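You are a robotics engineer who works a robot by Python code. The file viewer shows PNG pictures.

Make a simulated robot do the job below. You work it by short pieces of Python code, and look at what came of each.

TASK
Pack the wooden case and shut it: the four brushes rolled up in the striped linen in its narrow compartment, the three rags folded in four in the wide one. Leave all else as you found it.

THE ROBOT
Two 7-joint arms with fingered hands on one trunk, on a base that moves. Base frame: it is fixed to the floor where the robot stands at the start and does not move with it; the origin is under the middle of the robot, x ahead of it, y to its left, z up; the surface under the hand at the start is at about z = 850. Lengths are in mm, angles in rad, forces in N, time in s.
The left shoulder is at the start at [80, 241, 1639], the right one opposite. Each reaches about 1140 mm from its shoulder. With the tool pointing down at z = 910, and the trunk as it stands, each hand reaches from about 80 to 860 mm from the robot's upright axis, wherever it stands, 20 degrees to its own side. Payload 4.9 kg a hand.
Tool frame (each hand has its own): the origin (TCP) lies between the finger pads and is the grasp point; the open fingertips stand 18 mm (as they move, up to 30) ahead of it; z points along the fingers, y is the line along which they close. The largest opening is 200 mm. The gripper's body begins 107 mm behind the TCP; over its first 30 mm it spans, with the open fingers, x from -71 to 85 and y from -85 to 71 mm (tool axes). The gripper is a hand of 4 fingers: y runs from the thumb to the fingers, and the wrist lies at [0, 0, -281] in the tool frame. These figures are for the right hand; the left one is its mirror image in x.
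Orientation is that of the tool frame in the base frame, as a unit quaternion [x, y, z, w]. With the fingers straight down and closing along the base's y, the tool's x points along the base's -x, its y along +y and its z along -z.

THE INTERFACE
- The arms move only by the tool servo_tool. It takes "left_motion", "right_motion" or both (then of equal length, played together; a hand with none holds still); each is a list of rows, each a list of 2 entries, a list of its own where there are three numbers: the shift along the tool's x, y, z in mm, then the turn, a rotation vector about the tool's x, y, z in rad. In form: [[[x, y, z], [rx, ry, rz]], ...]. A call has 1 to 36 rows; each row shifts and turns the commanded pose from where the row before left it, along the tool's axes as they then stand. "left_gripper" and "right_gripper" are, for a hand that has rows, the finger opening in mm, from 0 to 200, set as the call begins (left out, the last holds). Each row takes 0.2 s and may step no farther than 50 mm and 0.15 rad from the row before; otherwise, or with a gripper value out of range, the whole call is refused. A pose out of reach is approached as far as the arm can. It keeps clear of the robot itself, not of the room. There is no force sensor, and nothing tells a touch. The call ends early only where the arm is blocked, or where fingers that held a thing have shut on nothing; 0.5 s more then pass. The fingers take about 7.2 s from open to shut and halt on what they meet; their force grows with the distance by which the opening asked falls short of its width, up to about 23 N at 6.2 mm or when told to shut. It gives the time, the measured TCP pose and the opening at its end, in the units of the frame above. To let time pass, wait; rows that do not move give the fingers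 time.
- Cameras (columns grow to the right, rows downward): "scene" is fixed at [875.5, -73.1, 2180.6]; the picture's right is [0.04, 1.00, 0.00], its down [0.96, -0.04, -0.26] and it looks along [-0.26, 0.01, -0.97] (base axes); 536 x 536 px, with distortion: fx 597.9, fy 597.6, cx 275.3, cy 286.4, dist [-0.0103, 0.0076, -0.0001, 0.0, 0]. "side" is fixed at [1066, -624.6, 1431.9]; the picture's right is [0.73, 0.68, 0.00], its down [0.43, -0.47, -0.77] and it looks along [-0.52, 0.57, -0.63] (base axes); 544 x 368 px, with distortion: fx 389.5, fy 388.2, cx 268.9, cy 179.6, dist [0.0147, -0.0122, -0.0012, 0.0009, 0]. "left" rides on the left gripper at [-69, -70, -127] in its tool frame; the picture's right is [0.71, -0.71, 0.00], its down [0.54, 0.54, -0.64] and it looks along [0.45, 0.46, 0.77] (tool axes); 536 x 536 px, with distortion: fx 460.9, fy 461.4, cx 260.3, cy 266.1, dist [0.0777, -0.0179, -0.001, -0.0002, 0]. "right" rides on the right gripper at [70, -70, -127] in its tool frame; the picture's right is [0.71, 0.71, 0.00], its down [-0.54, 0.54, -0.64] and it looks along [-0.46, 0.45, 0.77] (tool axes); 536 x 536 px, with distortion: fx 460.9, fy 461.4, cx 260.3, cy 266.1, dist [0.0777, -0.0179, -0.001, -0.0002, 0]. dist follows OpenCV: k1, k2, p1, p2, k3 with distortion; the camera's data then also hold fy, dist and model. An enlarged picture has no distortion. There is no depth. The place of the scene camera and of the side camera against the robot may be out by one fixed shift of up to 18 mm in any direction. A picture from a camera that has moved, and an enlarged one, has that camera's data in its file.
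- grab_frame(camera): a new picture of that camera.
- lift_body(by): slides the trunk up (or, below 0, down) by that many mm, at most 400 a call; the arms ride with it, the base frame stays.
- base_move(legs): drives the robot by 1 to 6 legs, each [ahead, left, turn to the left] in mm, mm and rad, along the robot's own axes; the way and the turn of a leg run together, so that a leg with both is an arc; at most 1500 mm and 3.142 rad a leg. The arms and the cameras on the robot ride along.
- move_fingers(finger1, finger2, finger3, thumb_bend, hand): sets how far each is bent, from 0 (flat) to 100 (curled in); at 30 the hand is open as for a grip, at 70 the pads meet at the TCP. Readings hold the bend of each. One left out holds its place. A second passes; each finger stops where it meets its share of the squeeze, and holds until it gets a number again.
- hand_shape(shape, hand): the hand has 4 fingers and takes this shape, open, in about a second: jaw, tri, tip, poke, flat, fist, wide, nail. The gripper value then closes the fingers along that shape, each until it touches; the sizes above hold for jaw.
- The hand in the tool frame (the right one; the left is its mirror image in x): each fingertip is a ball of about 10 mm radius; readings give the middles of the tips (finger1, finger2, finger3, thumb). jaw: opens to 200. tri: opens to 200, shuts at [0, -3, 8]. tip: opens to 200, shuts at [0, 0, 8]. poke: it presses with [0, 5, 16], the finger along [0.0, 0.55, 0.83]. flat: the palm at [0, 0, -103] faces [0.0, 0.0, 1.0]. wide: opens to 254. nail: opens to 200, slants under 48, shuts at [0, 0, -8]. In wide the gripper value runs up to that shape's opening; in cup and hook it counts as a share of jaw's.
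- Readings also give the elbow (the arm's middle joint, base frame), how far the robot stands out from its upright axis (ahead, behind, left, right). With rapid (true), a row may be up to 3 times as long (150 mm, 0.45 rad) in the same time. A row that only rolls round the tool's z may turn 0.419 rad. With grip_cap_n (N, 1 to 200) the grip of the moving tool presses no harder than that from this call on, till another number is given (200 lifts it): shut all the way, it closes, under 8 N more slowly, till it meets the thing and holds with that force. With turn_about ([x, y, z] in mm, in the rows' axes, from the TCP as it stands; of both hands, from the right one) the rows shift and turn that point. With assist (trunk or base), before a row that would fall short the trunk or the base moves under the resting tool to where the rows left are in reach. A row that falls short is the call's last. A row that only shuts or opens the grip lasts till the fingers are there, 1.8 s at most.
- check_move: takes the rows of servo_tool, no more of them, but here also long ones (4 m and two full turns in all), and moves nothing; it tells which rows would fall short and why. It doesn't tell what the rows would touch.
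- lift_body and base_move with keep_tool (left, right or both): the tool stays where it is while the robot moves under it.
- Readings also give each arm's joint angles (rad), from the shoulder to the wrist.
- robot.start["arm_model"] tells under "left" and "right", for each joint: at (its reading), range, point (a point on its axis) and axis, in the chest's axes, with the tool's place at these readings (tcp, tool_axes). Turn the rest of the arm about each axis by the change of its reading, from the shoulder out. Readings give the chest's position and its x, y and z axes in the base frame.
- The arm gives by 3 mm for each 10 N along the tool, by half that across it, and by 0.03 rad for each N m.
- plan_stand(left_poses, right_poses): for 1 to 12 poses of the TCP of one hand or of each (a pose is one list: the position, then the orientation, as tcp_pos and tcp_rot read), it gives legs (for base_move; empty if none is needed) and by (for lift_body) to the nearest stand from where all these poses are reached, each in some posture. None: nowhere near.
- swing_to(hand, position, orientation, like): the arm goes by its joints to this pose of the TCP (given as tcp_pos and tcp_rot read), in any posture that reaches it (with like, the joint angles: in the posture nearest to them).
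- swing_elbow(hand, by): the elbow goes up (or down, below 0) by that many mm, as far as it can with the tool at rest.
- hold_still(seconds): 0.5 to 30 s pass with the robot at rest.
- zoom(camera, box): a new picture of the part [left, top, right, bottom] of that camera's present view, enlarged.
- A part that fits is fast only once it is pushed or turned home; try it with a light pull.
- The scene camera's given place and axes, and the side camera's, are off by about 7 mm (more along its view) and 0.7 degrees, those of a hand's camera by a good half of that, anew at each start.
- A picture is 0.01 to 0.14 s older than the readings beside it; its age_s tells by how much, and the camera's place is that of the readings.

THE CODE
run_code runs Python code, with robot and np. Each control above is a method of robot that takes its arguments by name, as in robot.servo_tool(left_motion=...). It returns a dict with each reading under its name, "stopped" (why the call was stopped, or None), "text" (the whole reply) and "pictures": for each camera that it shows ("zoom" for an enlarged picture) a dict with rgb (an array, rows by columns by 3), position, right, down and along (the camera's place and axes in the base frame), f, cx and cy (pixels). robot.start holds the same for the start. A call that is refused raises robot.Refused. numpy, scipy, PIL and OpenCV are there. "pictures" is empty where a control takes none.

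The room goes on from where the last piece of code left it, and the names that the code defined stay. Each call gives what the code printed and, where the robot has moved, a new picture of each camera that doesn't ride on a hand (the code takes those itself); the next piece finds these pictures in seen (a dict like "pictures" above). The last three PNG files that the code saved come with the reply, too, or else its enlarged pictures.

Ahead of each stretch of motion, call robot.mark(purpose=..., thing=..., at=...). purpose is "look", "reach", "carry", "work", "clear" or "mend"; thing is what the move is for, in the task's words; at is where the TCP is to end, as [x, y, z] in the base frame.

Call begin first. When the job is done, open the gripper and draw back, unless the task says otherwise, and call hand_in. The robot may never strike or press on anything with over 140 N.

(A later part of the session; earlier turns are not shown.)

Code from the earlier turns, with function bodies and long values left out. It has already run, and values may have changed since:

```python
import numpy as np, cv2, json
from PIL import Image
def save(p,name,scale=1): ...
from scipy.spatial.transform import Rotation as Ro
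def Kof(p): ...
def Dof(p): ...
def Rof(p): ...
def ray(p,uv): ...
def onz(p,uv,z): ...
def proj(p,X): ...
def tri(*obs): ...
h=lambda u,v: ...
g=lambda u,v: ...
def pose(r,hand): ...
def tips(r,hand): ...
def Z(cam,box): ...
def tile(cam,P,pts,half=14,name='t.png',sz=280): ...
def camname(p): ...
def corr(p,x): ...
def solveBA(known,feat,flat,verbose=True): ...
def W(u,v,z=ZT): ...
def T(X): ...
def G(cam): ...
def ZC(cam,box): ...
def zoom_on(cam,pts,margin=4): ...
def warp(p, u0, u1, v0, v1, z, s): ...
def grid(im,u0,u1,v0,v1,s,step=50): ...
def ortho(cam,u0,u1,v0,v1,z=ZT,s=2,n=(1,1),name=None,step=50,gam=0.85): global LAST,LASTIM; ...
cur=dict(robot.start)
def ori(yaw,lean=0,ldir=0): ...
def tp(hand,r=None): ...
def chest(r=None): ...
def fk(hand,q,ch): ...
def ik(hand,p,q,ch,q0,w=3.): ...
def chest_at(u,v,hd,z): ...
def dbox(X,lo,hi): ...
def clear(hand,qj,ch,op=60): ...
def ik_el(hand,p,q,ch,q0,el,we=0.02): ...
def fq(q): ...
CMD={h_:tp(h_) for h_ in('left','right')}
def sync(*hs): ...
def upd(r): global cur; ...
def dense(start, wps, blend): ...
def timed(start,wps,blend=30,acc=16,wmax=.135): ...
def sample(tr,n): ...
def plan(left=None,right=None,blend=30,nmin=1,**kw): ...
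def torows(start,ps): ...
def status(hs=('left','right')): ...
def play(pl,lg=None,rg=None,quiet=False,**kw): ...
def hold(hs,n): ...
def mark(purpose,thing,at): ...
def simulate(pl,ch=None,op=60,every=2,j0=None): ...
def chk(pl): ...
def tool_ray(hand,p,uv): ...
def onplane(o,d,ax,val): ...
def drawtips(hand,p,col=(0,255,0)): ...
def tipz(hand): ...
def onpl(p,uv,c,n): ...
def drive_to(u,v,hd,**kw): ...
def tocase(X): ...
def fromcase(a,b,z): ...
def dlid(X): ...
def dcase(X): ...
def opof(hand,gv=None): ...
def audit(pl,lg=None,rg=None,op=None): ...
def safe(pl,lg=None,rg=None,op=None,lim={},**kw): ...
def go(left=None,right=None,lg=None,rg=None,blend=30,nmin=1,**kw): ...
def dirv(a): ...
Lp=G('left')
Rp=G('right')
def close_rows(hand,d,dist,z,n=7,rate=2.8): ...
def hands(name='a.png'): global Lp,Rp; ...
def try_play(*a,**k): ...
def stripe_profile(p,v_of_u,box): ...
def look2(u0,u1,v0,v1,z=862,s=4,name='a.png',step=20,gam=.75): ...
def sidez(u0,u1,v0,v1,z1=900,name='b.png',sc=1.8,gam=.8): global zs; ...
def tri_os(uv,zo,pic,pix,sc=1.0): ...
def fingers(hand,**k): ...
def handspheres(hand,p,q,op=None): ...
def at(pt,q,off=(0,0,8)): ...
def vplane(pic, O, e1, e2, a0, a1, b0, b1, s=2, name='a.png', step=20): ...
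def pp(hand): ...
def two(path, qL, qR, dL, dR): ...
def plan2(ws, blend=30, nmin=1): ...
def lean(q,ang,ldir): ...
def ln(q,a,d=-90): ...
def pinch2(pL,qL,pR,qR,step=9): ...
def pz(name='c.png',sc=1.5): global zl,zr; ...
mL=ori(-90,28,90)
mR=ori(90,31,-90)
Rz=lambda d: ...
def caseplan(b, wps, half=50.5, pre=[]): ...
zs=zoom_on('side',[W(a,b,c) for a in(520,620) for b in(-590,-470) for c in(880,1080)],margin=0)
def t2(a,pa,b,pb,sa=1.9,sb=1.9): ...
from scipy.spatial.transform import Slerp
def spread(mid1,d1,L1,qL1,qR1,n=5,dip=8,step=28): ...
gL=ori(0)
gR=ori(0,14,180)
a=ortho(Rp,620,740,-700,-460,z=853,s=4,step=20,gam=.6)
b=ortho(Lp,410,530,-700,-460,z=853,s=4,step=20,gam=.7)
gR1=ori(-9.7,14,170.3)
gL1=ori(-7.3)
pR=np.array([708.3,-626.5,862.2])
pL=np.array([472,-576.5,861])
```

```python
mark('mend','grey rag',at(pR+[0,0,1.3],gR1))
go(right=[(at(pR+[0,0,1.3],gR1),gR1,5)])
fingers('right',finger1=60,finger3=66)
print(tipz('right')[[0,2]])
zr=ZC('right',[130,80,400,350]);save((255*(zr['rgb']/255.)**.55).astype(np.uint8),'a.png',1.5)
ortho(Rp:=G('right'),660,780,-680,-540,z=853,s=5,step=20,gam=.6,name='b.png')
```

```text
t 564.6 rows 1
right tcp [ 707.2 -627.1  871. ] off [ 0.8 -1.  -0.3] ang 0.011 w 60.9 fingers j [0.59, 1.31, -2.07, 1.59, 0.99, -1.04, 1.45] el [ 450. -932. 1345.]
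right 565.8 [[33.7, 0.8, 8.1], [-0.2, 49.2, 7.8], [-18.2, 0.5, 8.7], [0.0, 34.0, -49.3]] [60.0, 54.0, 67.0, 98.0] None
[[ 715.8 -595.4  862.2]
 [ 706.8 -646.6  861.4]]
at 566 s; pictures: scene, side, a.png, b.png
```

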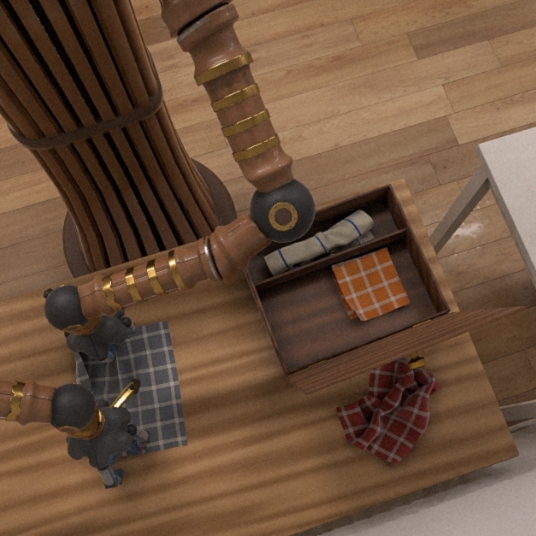

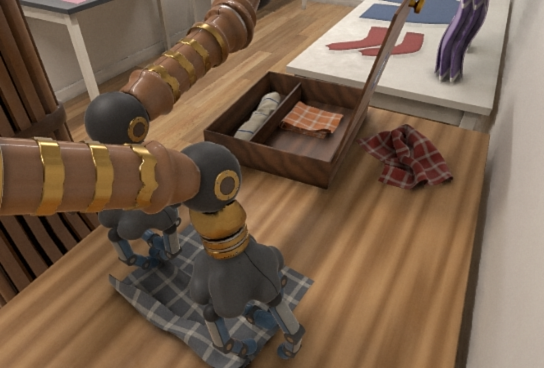

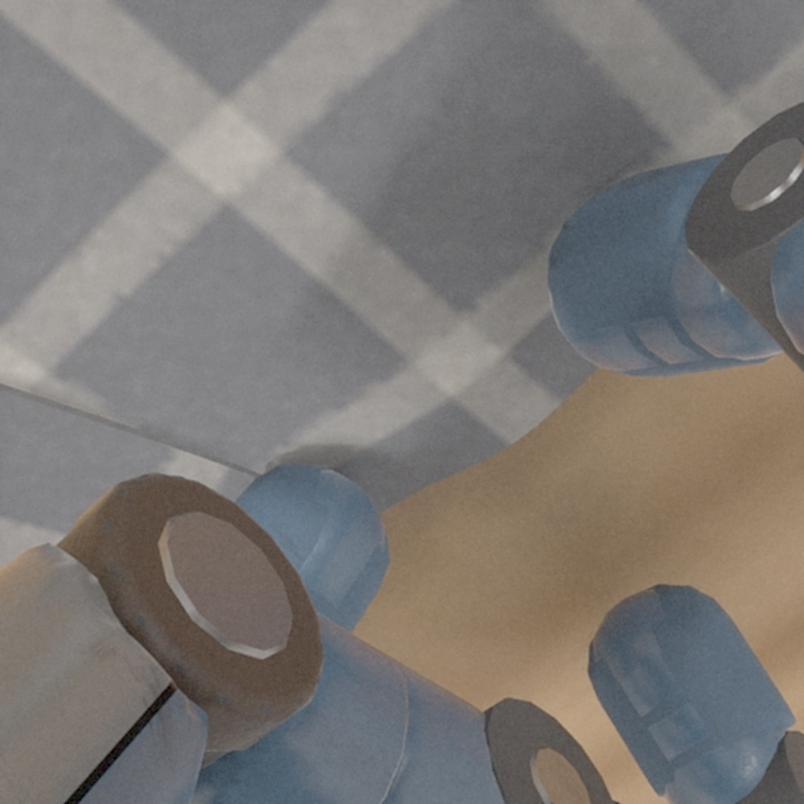

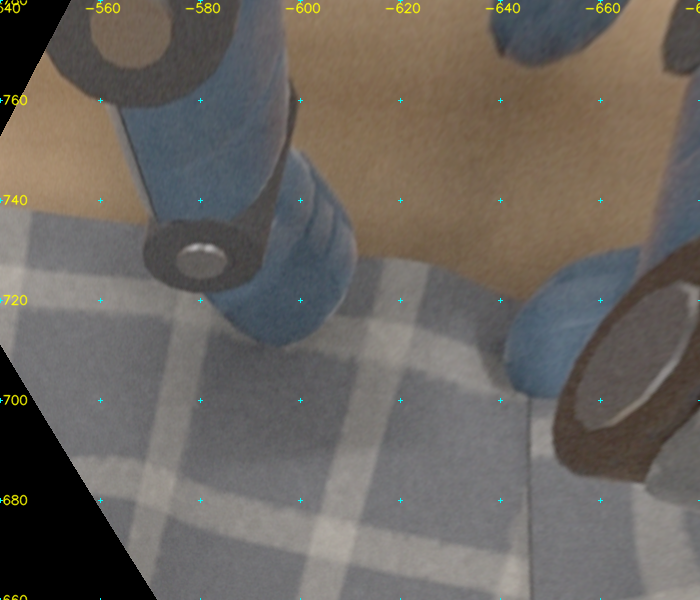

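```python
import inspect
print(status())
pz('pz.png')
```

```text
left tcp [ 473.6 -577.4  869.1] off [ 1.6 -0.9  0.1] ang 0.007 w 53.3 fingers j [0.28, 1.05, -1.89, 1.76, 0.98, -1.4, 1.48] el [ 451. -174. 1246.]
right tcp [ 707.3 -628.2  869.8] off [ 1.  -2.  -1.5] ang 0.003 w 58.8 fingers j [0.59, 1.31, -2.07, 1.59, 0.99, -1.05, 1.45] el [ 451. -930. 1345.]
None
at 566 s; pictures: pz.png
```

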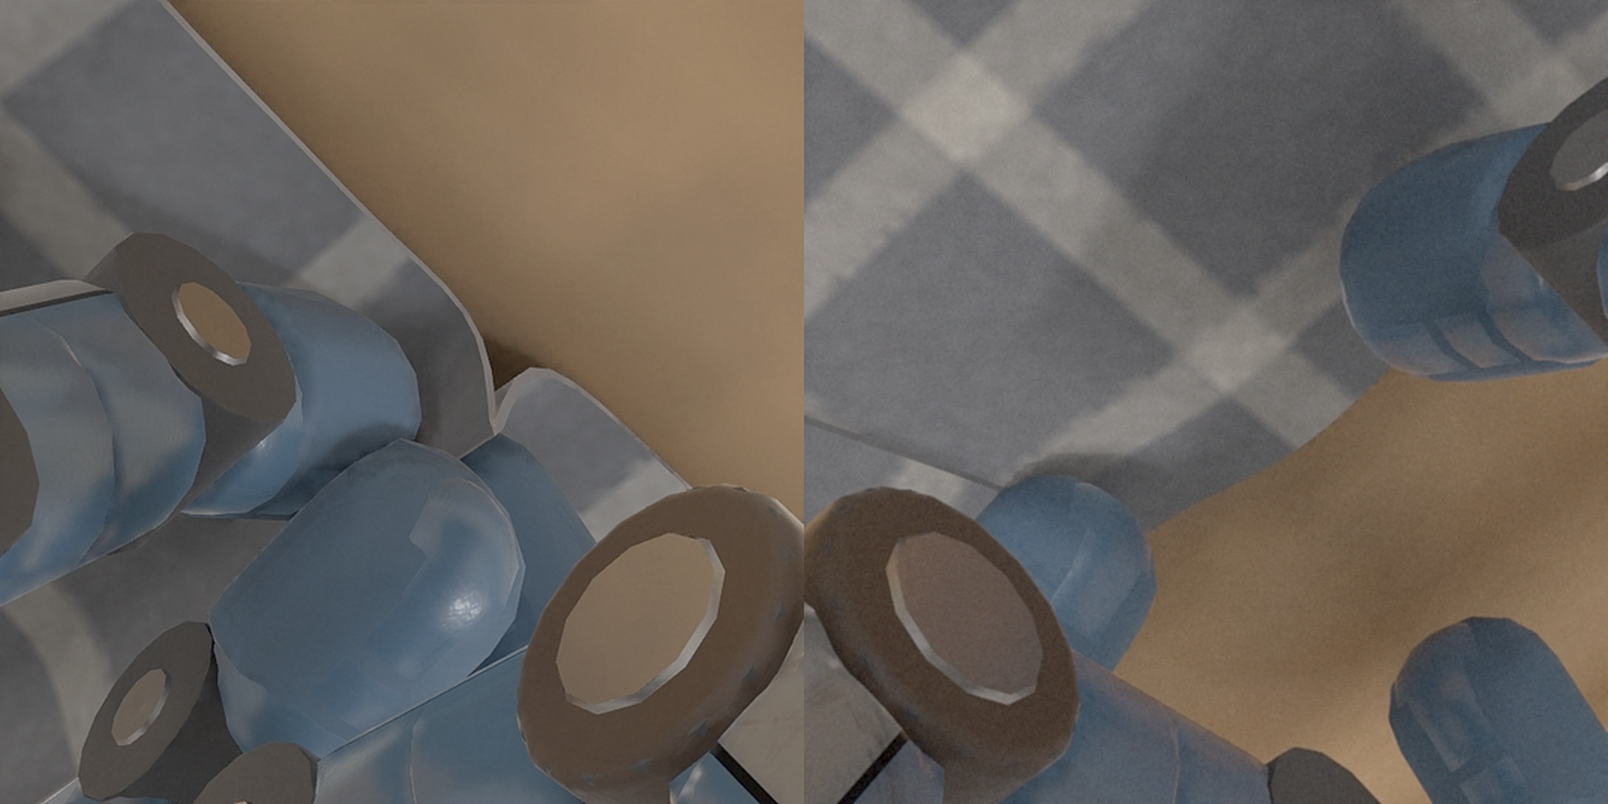

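```python
print(tipz('right'),cur['right_bend'],tipz('left'),cur['left_bend'])
sidez(420,800,-780,-400,900,'s.png',1.8,.7)
hands('h.png')
```

```text
[[ 715.8 -595.4  862.2]
 [ 756.2 -636.8  874.1]
 [ 706.8 -646.6  861.4]
 [ 728.2 -631.9  925.8]] [60.0, 54.0, 67.0, 98.0] [[ 472.  -586.6  863.1]
 [ 470.1 -576.6  879.4]
 [ 474.6 -567.4  863. ]
 [ 506.1 -581.6  922. ]] [71.0, 79.0, 70.0, 100.0]
at 566 s; pictures: s.png, h.png
```

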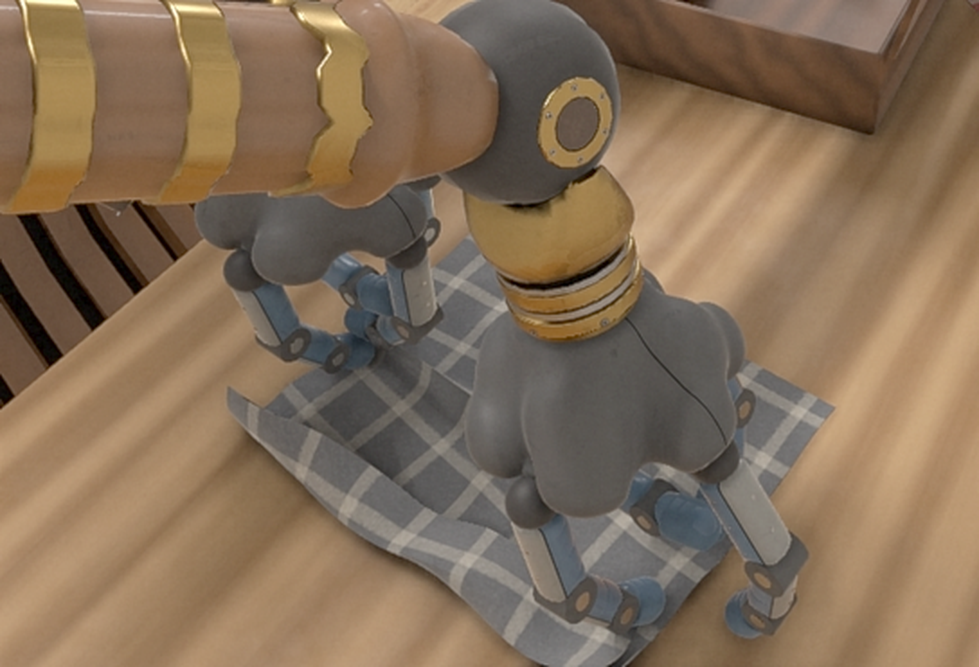

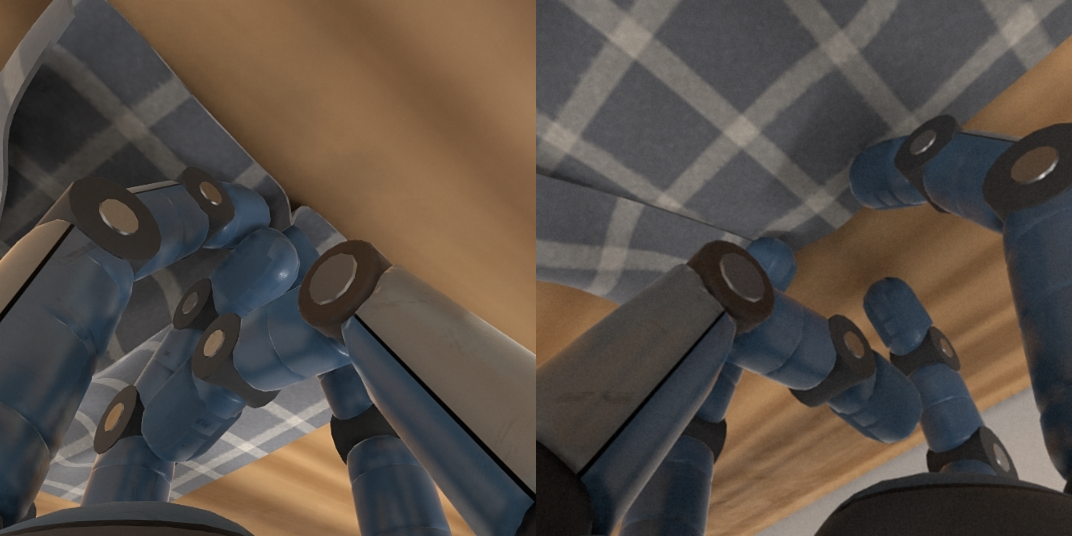

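```python
mark('reach','grey rag',(709,-624,869))
fingers('right',finger1=74,finger3=74)
t=tipz('right');print(t,np.linalg.norm(t[0]-t[2]))
pz('pz.png');sidez(620,800,-740,-540,900,'s.png',1.5,.7)
```

```text
right 567.2 [[17.4, -0.2, 9.2], [-0.2, 49.2, 7.8], [-1.3, 0.3, 1.6], [0.3, 34.2, -50.4]] [67.0, 54.0, 74.0, 100.0] None
[[ 712.3 -611.6  862.1]
 [ 756.3 -637.1  875.3]
 [ 707.8 -629.8  869.5]
 [ 728.2 -631.8  928.1]] 20.19158240455654
at 567 s; pictures: scene, side, pz.png, s.png
```

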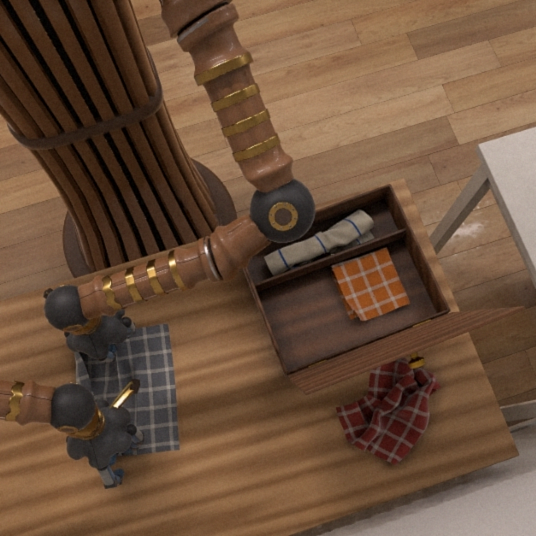

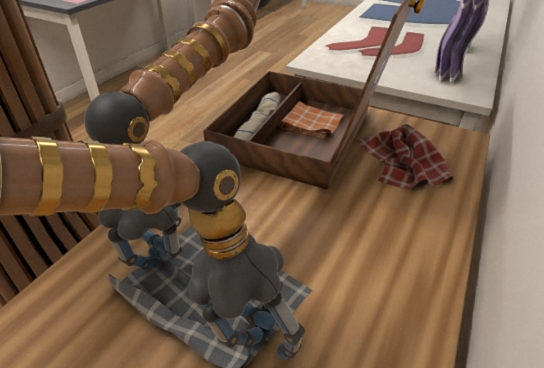

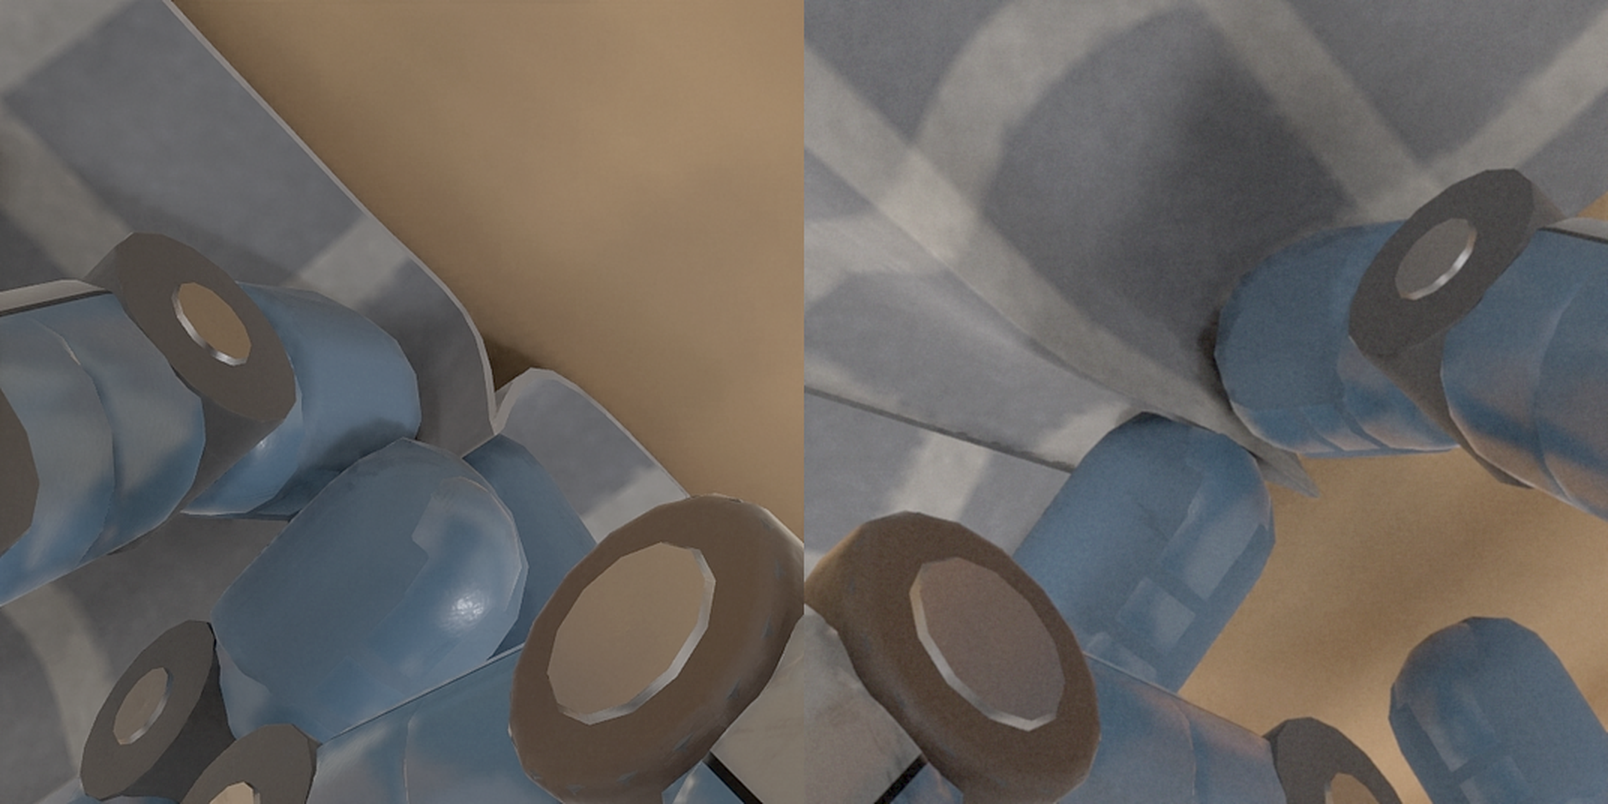

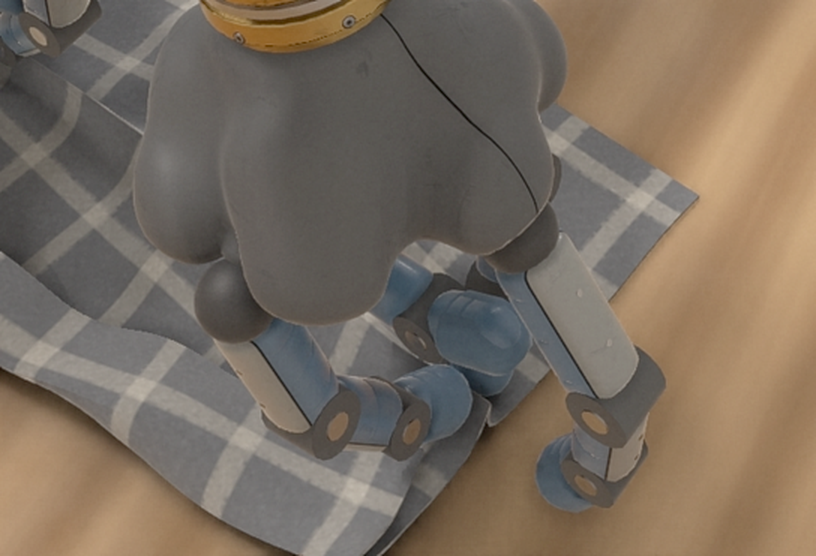

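```python
print(pp('left'),pp('right'),np.linalg.norm(pp('left')-pp('right')))
uc=585.
qL0,qR0=ori(0),ori(0,14,180)
def both(mid,yaw,half=121.5):
    d=np.array([np.cos(np.radians(yaw)),np.sin(np.radians(yaw)),0]);qa=ori(yaw);qb=ori(yaw,14,180+yaw)
    return (at(np.array(mid)-d*half,qa,(0,0,7)),qa),(at(np.array(mid)+d*half+[-1,2,1.5],qb,(8,0,5.4)),qb)
ws=[((591,-599,890),-9.5,120.5,12),((588,-604,960),-5,121,25),((uc,-610,1028),0,121.5,25)]
L=[];R=[]
for m,y,hf,s in ws:
    a,b=both(m,y,hf);L.append((*a,s));R.append((*b,s))
pl=plan2(dict(left=L,right=R));print(audit(pl))
mark('work','grey rag',(uc+121,-616,1035))
safe(pl)
for h in('left','right'):
    t=tipz(h);print(h,np.linalg.norm(t[0]-t[2]),cur[h+'_bend'],pp(h))
sidez(420,760,-720,-480,1060,'s.png',1.8,.7);hands('h.png')
```

```text
[ 473.3 -577.   863.1] [ 710.1 -620.7  865.8] 240.78511889937292
{'left': {'lid': 215, 'case': 256, 'table': 13, 'wall': 466, 'ik': 0, 'j': [0.21, 1.18, -1.66, 1.92, 1.18, -1.63, 1.72]}, 'right': {'lid': 285, 'case': 281, 'table': 11, 'wall': 229, 'ik': 0, 'j': [0.65, 1.53, -1.93, 1.81, 1.19, -1.15, 1.29]}, 'hands': 62}
t 569.9 rows 10
left tcp [ 465.1 -611.1 1034.6] off [ 1.6 -1.1 -0.4] ang 0.008 w 52.5 fingers j [0.21, 1.19, -1.66, 1.94, 1.18, -1.62, 1.72] el [ 487. -196. 1312.]
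right tcp [ 705.2 -618.3 1032.7] off [ 1.  -2.3 -2. ] ang 0.006 w 55.9 fingers j [0.65, 1.55, -1.94, 1.83, 1.2, -1.14, 1.31] el [ 456. -962. 1456.]
left 19.138704240360834 [71.0, 79.0, 71.0, 100.0] [ 465.4 -610.6 1028.3]
right 20.743432695675104 [67.0, 54.0, 73.0, 100.0] [ 706.1 -613.2 1026.7]
at 571 s; pictures: scene, side, s.png, h.png
```

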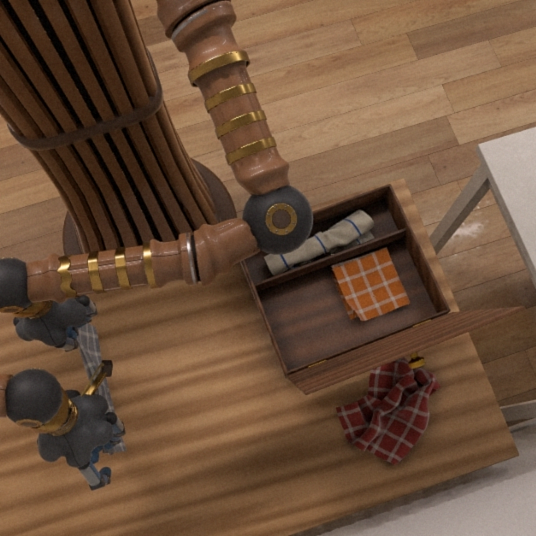

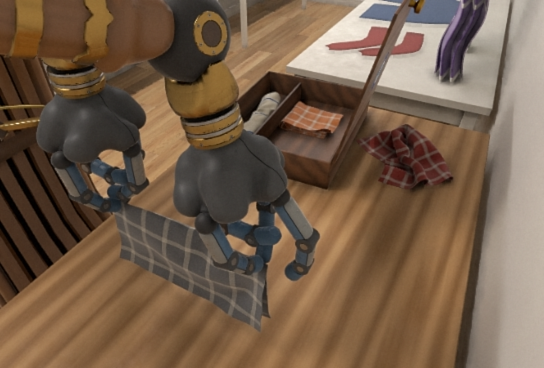

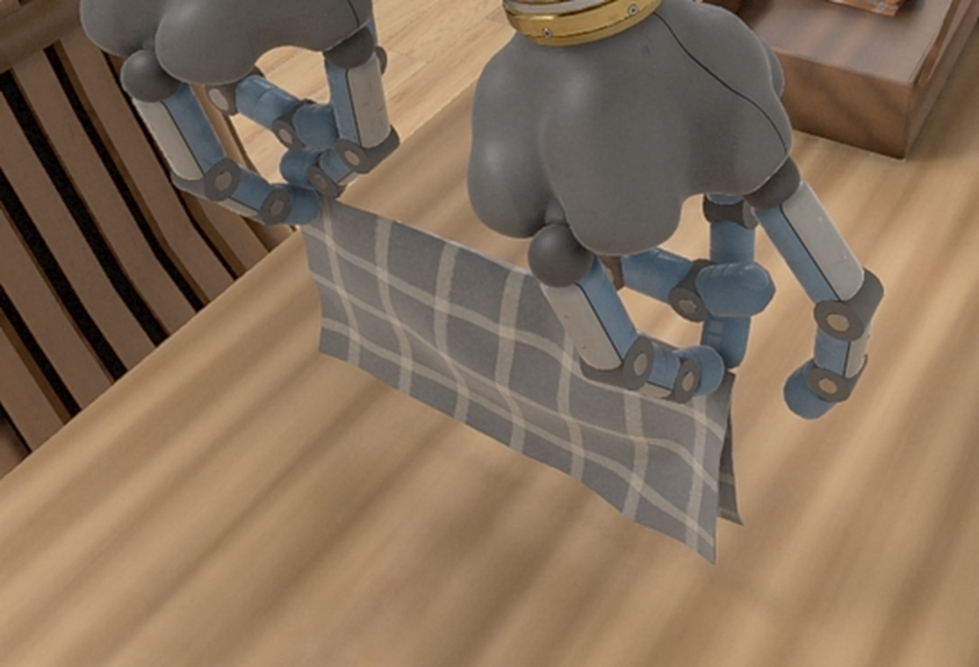

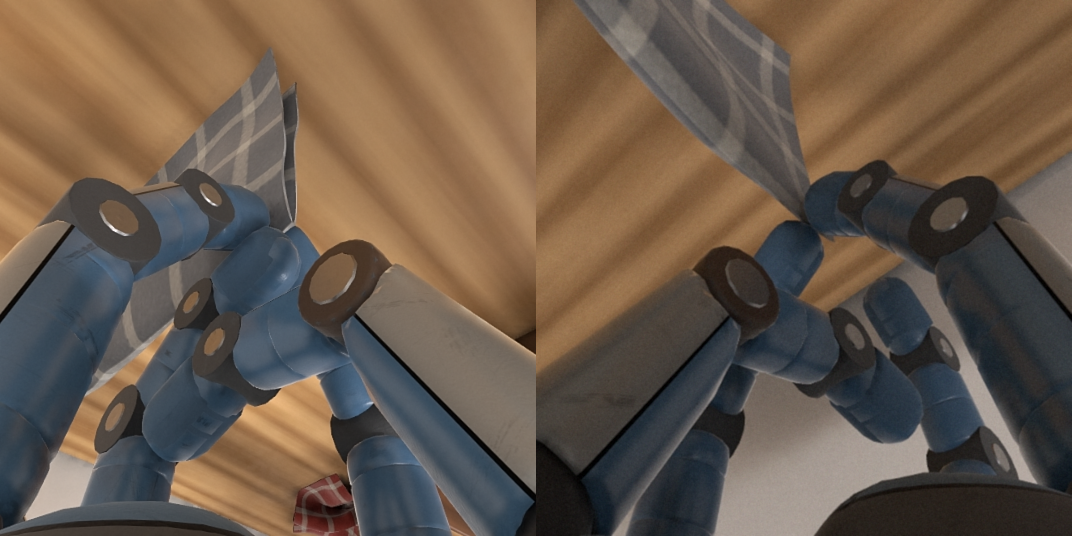

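```python
uc=575.
ws=[((582,-596,998),0,121.5,25),((uc,-505,908),0,121.5,25),((uc,-462,874),0,121.5,15)]
L=[];R=[]
ws=[((584,-596,998),0,121.5,25),((584,-505,908),0,121.5,25),((584,-462,874),0,121.5,15)];uc=584.
for m,y,hf,s in ws:
    a,b=both(m,y,hf);L.append((*a,s));R.append((*b,s))
pl=plan2(dict(left=L,right=R));print(audit(pl))
mark('work','grey rag',(uc+121,-468,881))
safe(pl)
sidez(420,760,-640,-400,900,'s.png',1.8,.7);hands('h.png')
```

```text
{'left': {'lid': 215, 'case': 140, 'table': 15, 'wall': 472, 'ik': 0, 'j': [0.57, 1.1, -2.02, 1.97, 0.96, -1.39, 1.56]}, 'right': {'lid': 152, 'case': 145, 'table': 11, 'wall': 231, 'ik': 0, 'j': [0.29, 1.3, -2.0, 1.46, 1.05, -1.07, 1.41]}, 'hands': 64}
t 574.2 rows 12
left tcp [ 464.1 -462.1  880.1] off [ 1.6 -0.1 -0.9] ang 0.008 w 52.9 fingers j [0.58, 1.09, -2.02, 1.98, 0.95, -1.4, 1.55] el [ 419.  -60. 1258.]
right tcp [ 705.  -470.   878.5] off [ 1.8 -2.  -2.2] ang 0.007 w 54.8 fingers j [0.3, 1.3, -2.0, 1.47, 1.04, -1.08, 1.43] el [ 494. -813. 1341.]
at 574 s; pictures: scene, side, s.png, h.png
```

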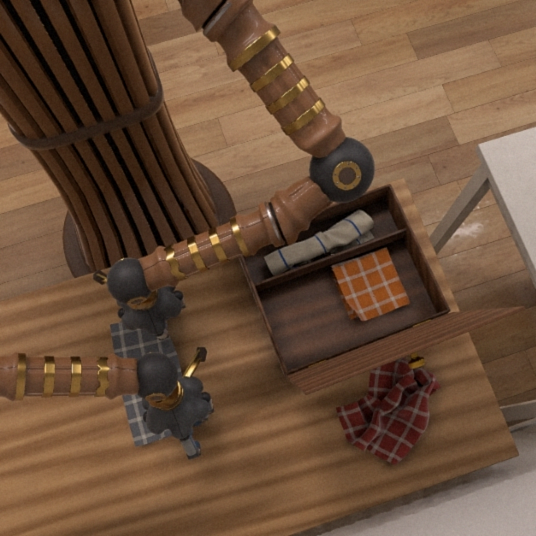

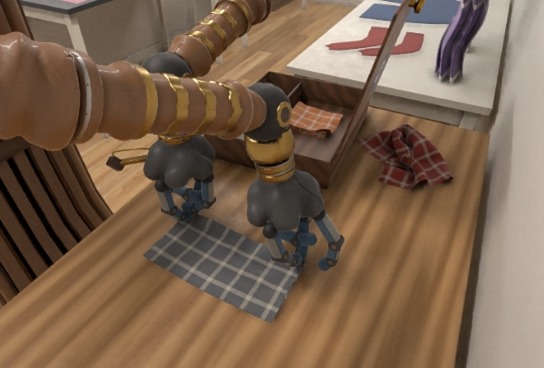

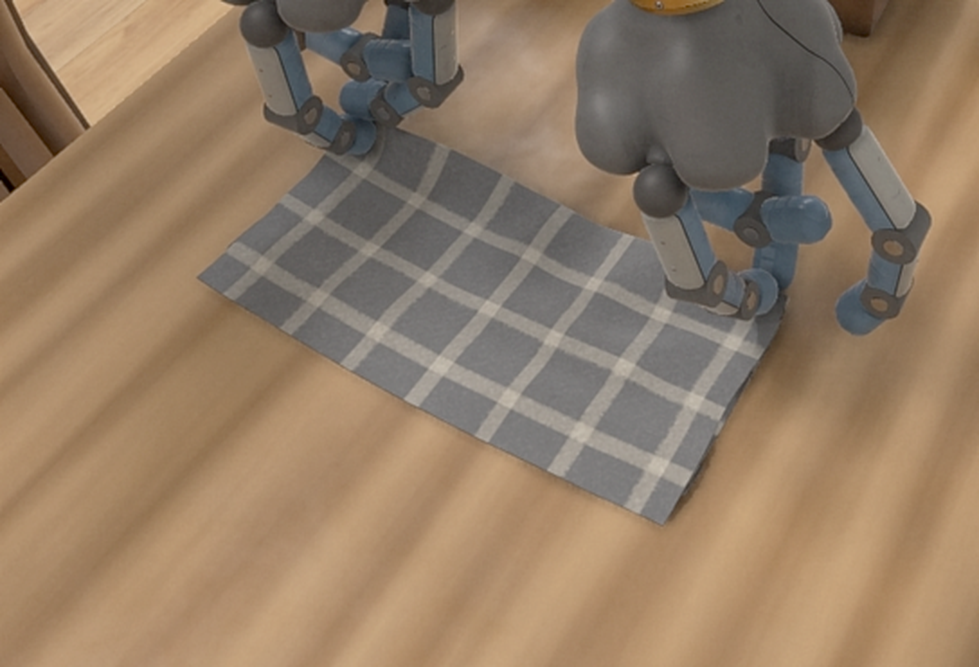

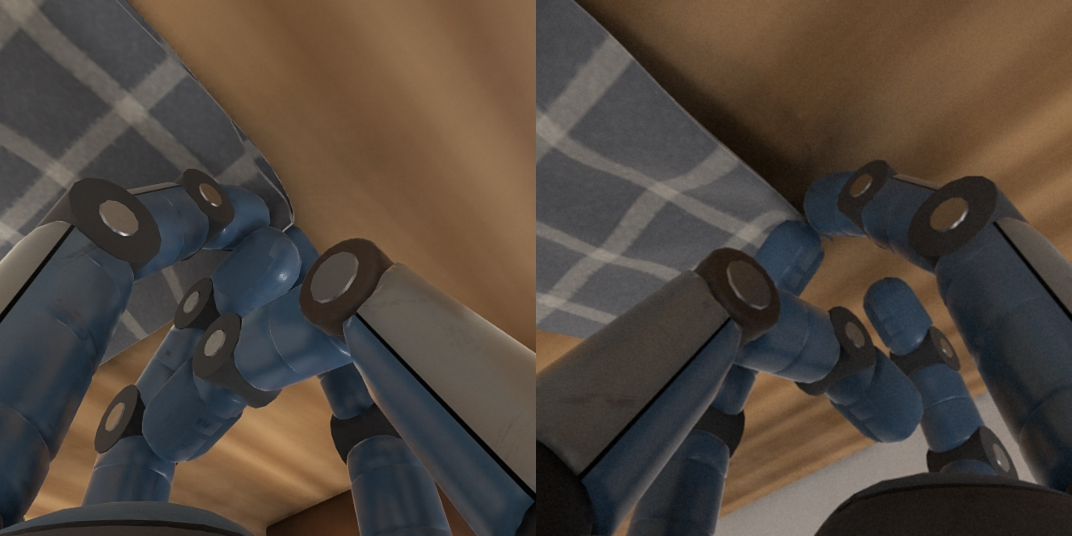

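```python
print(mL.as_quat(),ori(-90,28,90).as_quat(),mR.as_quat(),ori(90,31,-90).as_quat())
def sl(q0,q1,t): return Slerp([0,1],Ro.concatenate([q0,q1]))(t)
qa,qb=CMD['left'][1],CMD['right'][1]
L=[(at((463,-461,900),qa),qa,20),(at((500,-432,925),sl(qa,mL,.5)),sl(qa,mL,.5),40),(at((584,-445,902),mL),mL,35)]
R=[(at((705,-469,900),qb),qb,20),(at((675,-575,925),sl(qb,mR,.5)),sl(qb,mR,.5),40),(at((584,-590,902),mR),mR,35)]
pl=plan2(dict(left=L,right=R));a=audit(pl);print(a,len(pl['left']))
```

```text
[ 1.   0.  -0.   0.2] [ 1.   0.  -0.   0.2] [ 0.   1.   0.3 -0. ] [ 0.   1.   0.3 -0. ]
{'left': {'lid': 105, 'case': 77, 'table': 27, 'wall': 354, 'ik': 0, 'j': [0.68, 1.4, -2.17, 1.78, 1.51, -0.59, -0.52]}, 'right': {'lid': 153, 'case': 151, 'table': 24, 'wall': 231, 'ik': 0, 'j': [0.82, 1.43, -2.22, 1.78, 1.71, -0.53, -0.81]}, 'hands': 24} 16
at 574 s; pictures: none, as the robot has not moved
```

```python
mark('clear','grey rag',(705,-469,908))
fingers('left',finger1=62,finger3=62);fingers('right',finger1=60,finger3=60)
mark('reach','grey rag',(584,-594,909))
safe(pl)
ortho('scene',420,760,-660,-380,z=855,s=2.5,name='o.png',step=20,gam=.7)
sidez(420,760,-640,-400,900,'s.png',1.8,.7);hands('h.png')
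```

```text
left 576.3 [[-30.4, 0.3, 8.2], [-0.1, -2.8, -10.2], [30.3, -0.3, 8.0], [0.2, 33.8, -51.8]] [62.0, 78.0, 62.0, 100.0] None
right 577.7 [[35.2, 0.1, 9.1], [-0.2, 49.2, 7.8], [-27.9, -0.1, 7.9], [-0.9, 34.8, -49.1]] [60.0, 54.0, 63.0, 100.0] None
t 581.4 rows 16
left tcp [ 585.9 -442.9  908.7] off [ 1.9 -1.6 -0.4] ang 0.002 w 60.9 fingers j [0.66, 1.44, -2.21, 1.79, 1.53, -0.53, -0.51] el [ 441.    0. 1397.]
right tcp [ 584.9 -596.   907.8] off [ 0.9 -1.9 -1.1] ang 0.006 w 60.7 fingers j [0.84, 1.41, -2.21, 1.8, 1.66, -0.55, -0.78] el [  393. -1029.  1385.]
at 581 s; pictures: scene, side, o.png, s.png, h.png
```

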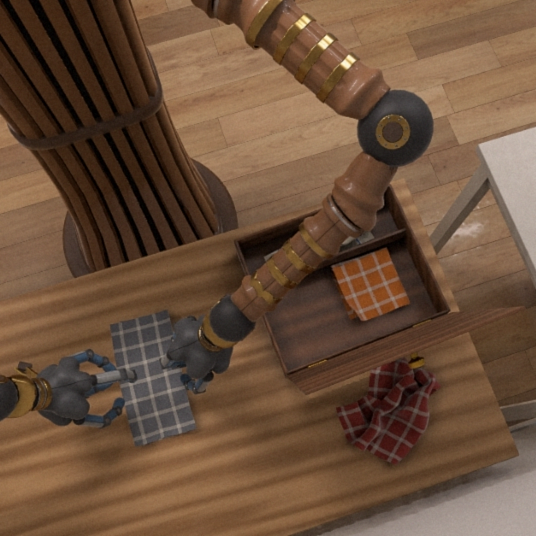

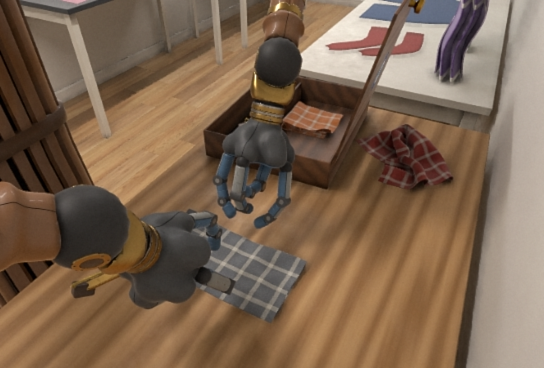

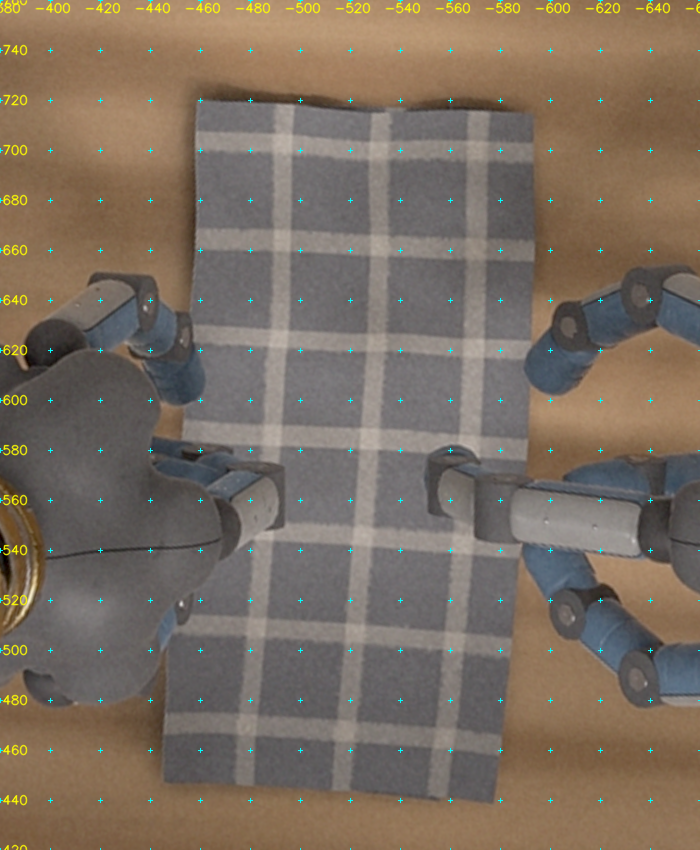

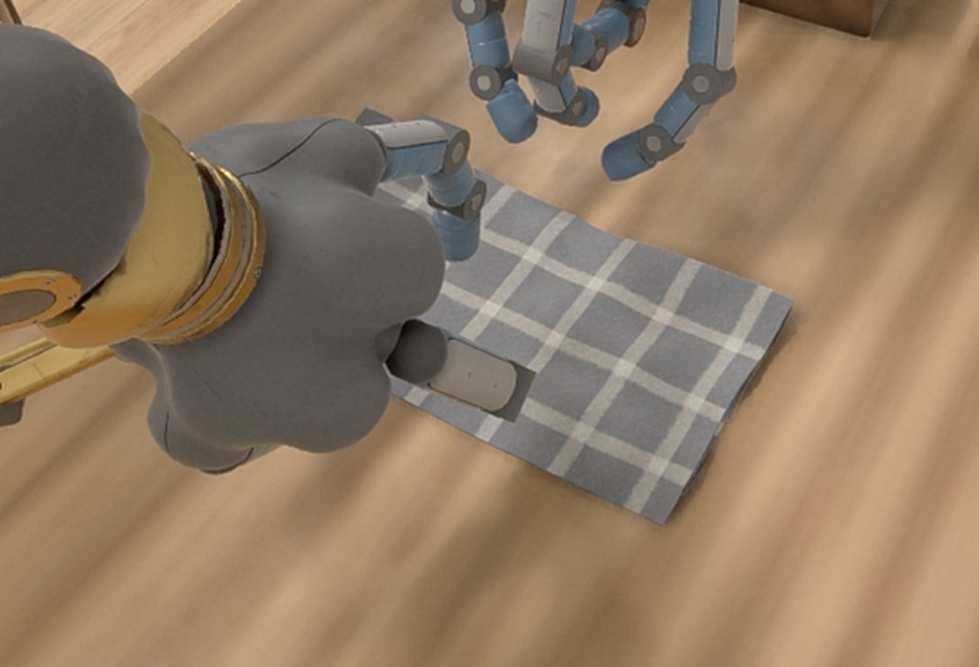

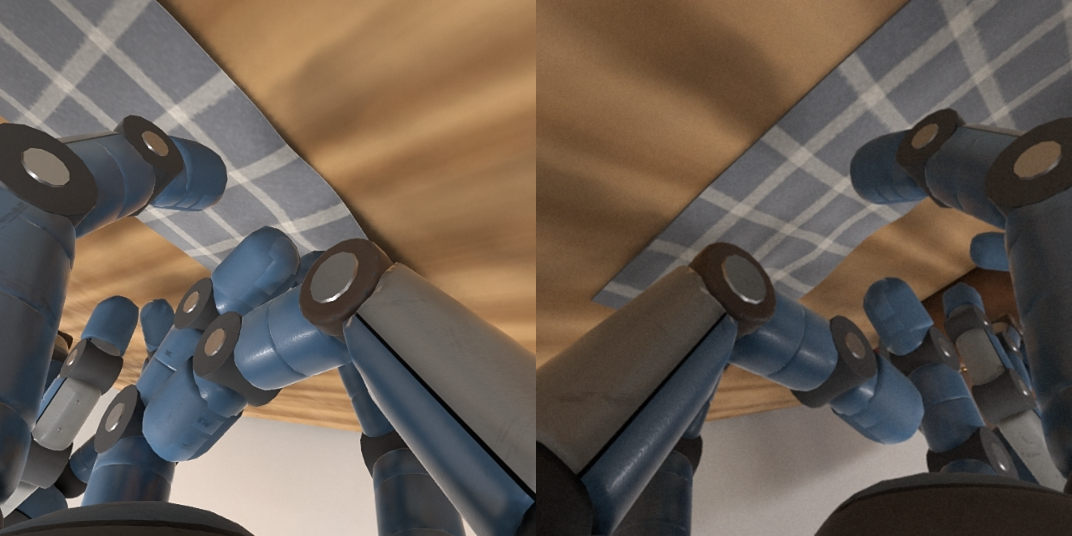

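```python
print(cur['left_bend'],cur['right_bend'],cur['right_fingertips'])
a=ortho(Lp,500,660,-540,-420,z=855,s=4.5,step=10,gam=.7);b=ortho(Rp,500,660,-630,-510,z=855,s=4.5,step=10,gam=.7)
Image.fromarray(np.hstack([a,b])).save('o.png')
zr=ZC('right',[130,20,360,250]);save((255*(zr['rgb']/255.)**.65).astype(np.uint8),'z.png',1.6)
```

```text
[62.0, 79.0, 62.0, 100.0] [60.0, 54.0, 60.0, 99.0] [[34.5, 0.2, 8.5], [-0.2, 49.2, 7.8], [-34.6, 0.4, 8.7], [-0.9, 34.8, -49.1]]
at 581 s; pictures: o.png, z.png
```

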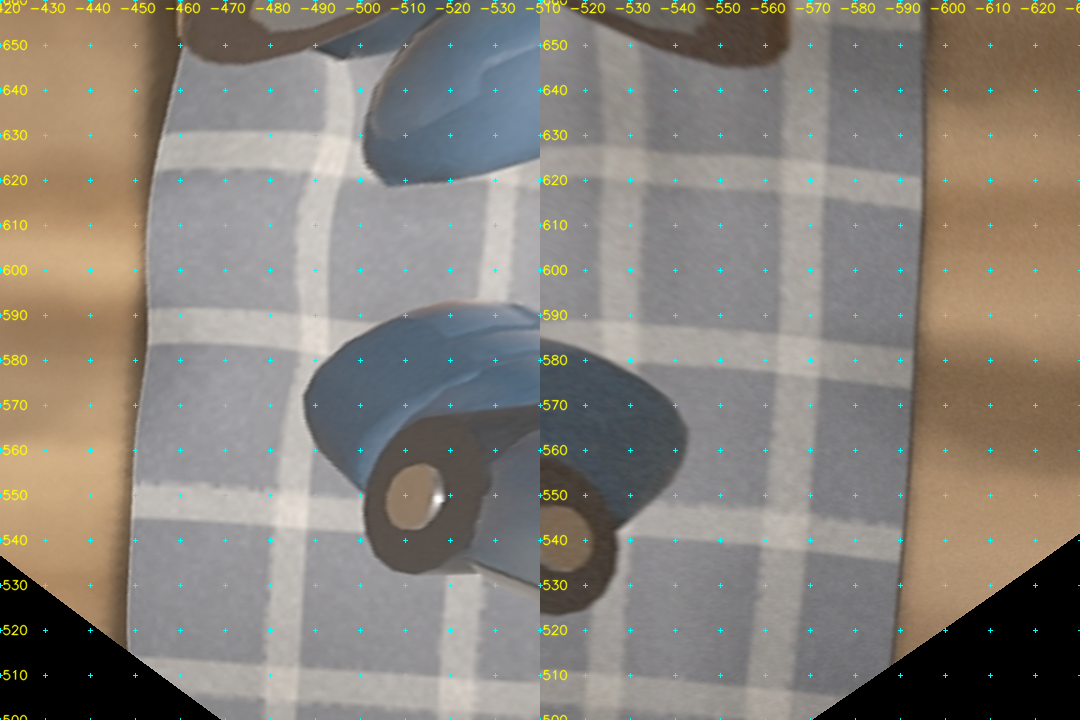

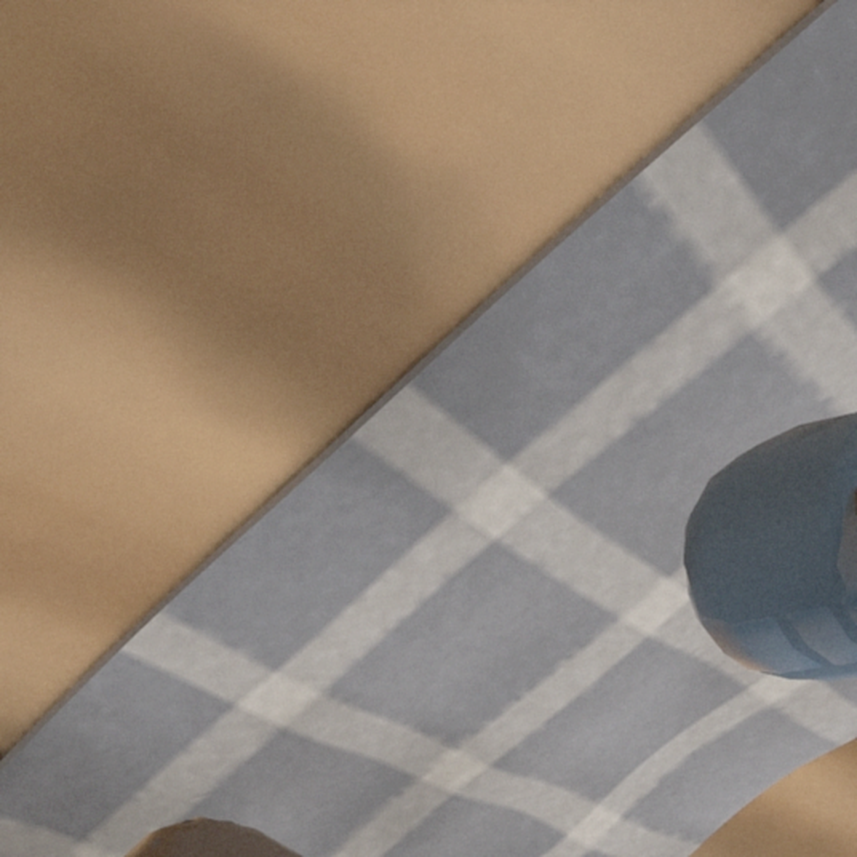

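```python
a=ortho('scene',420,500,-620,-480,z=855,s=6,step=20,gam=.6)
b=ortho('side',670,750,-620,-480,z=855,s=6,step=20,gam=.6)
Image.fromarray(np.vstack([b,a])).save('o.png')
zr=ZC('right',[30,200,200,370]);save((255*(zr['rgb']/255.)**.6).astype(np.uint8),'z.png',1.4)
sidez(660,740,-610,-500,860,'s.png',1.5,.6)
```

```text
at 581 s; pictures: o.png, z.png, s.png
```

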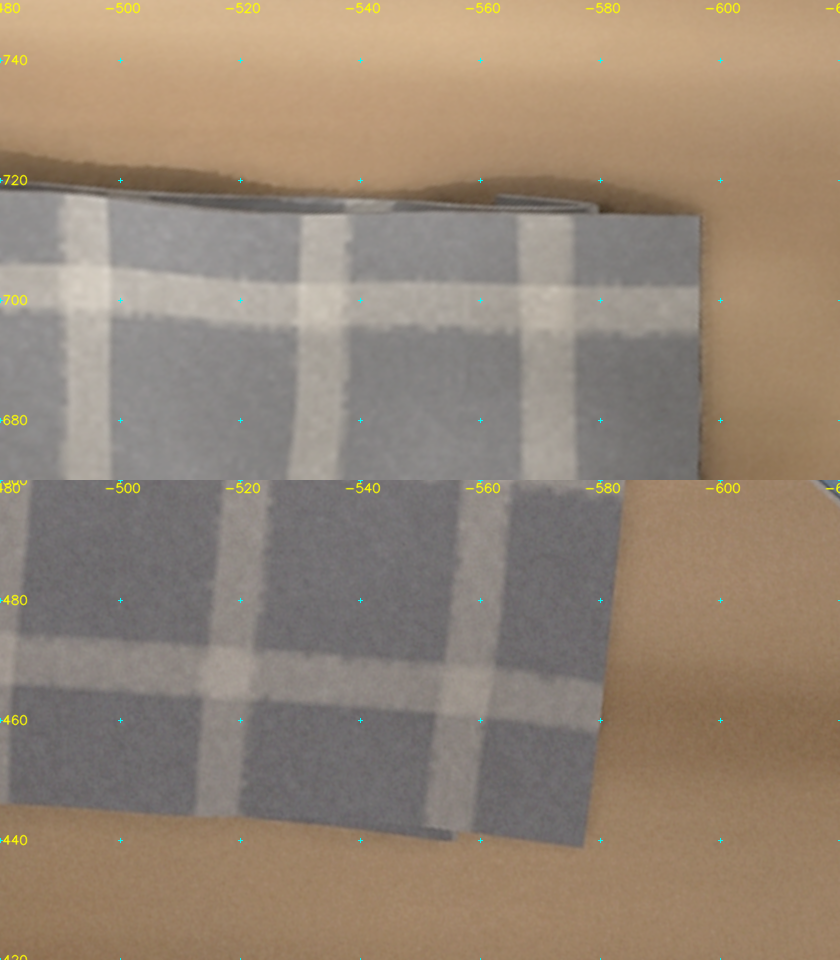

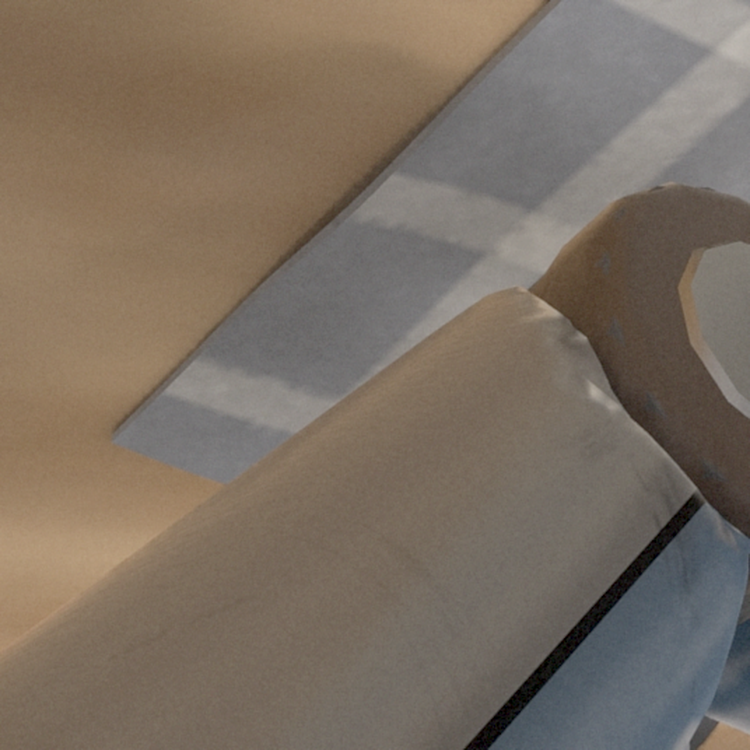

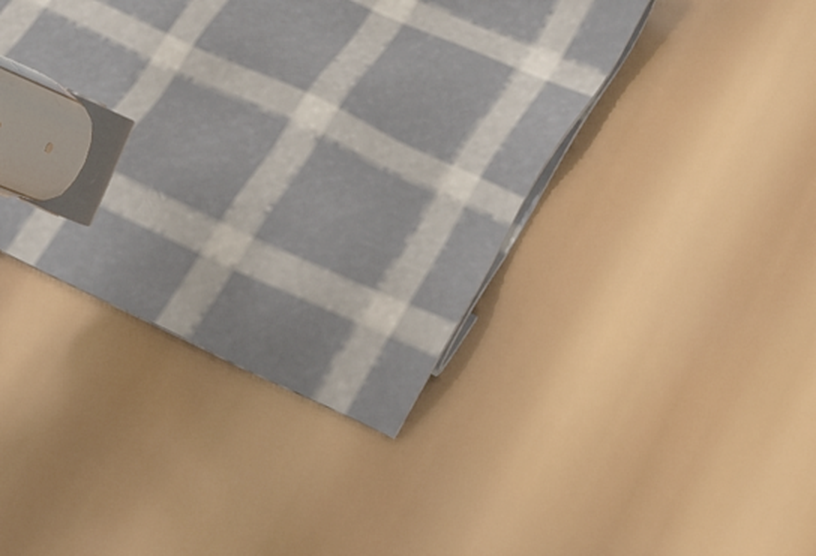

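```python
import time
sidez(640,740,-540,-440,875,'s.png',1.6,.6);s1=zs
sc1=zoom_on('scene',[W(a,b,860) for a in(660,740) for b in(-520,-440)],margin=0)
sc2=zoom_on('scene',[W(a,b,860) for a in(425,505) for b in(-510,-430)],margin=0)
save(np.hstack([(255*(z['rgb']/255.)**.6).astype(np.uint8) for z in (sc1,sc2)]),'z.png',1.4)
print(sc1['rgb'].shape,sc2['rgb'].shape,s1['rgb'].shape)
zl=ZC('left',[120,0,400,280]);save((255*(zl['rgb']/255.)**.6).astype(np.uint8),'l.png',1.6)
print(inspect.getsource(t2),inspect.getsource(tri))
```

```text
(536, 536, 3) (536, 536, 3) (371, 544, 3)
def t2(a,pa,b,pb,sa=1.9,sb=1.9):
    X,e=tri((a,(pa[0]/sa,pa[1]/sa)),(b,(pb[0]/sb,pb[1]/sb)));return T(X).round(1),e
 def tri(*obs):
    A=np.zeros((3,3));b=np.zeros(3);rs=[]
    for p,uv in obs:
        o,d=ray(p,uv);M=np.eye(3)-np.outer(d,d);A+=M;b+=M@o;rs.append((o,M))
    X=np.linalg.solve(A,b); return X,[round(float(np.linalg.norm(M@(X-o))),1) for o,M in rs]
at 581 s; pictures: s.png, z.png, l.png
```

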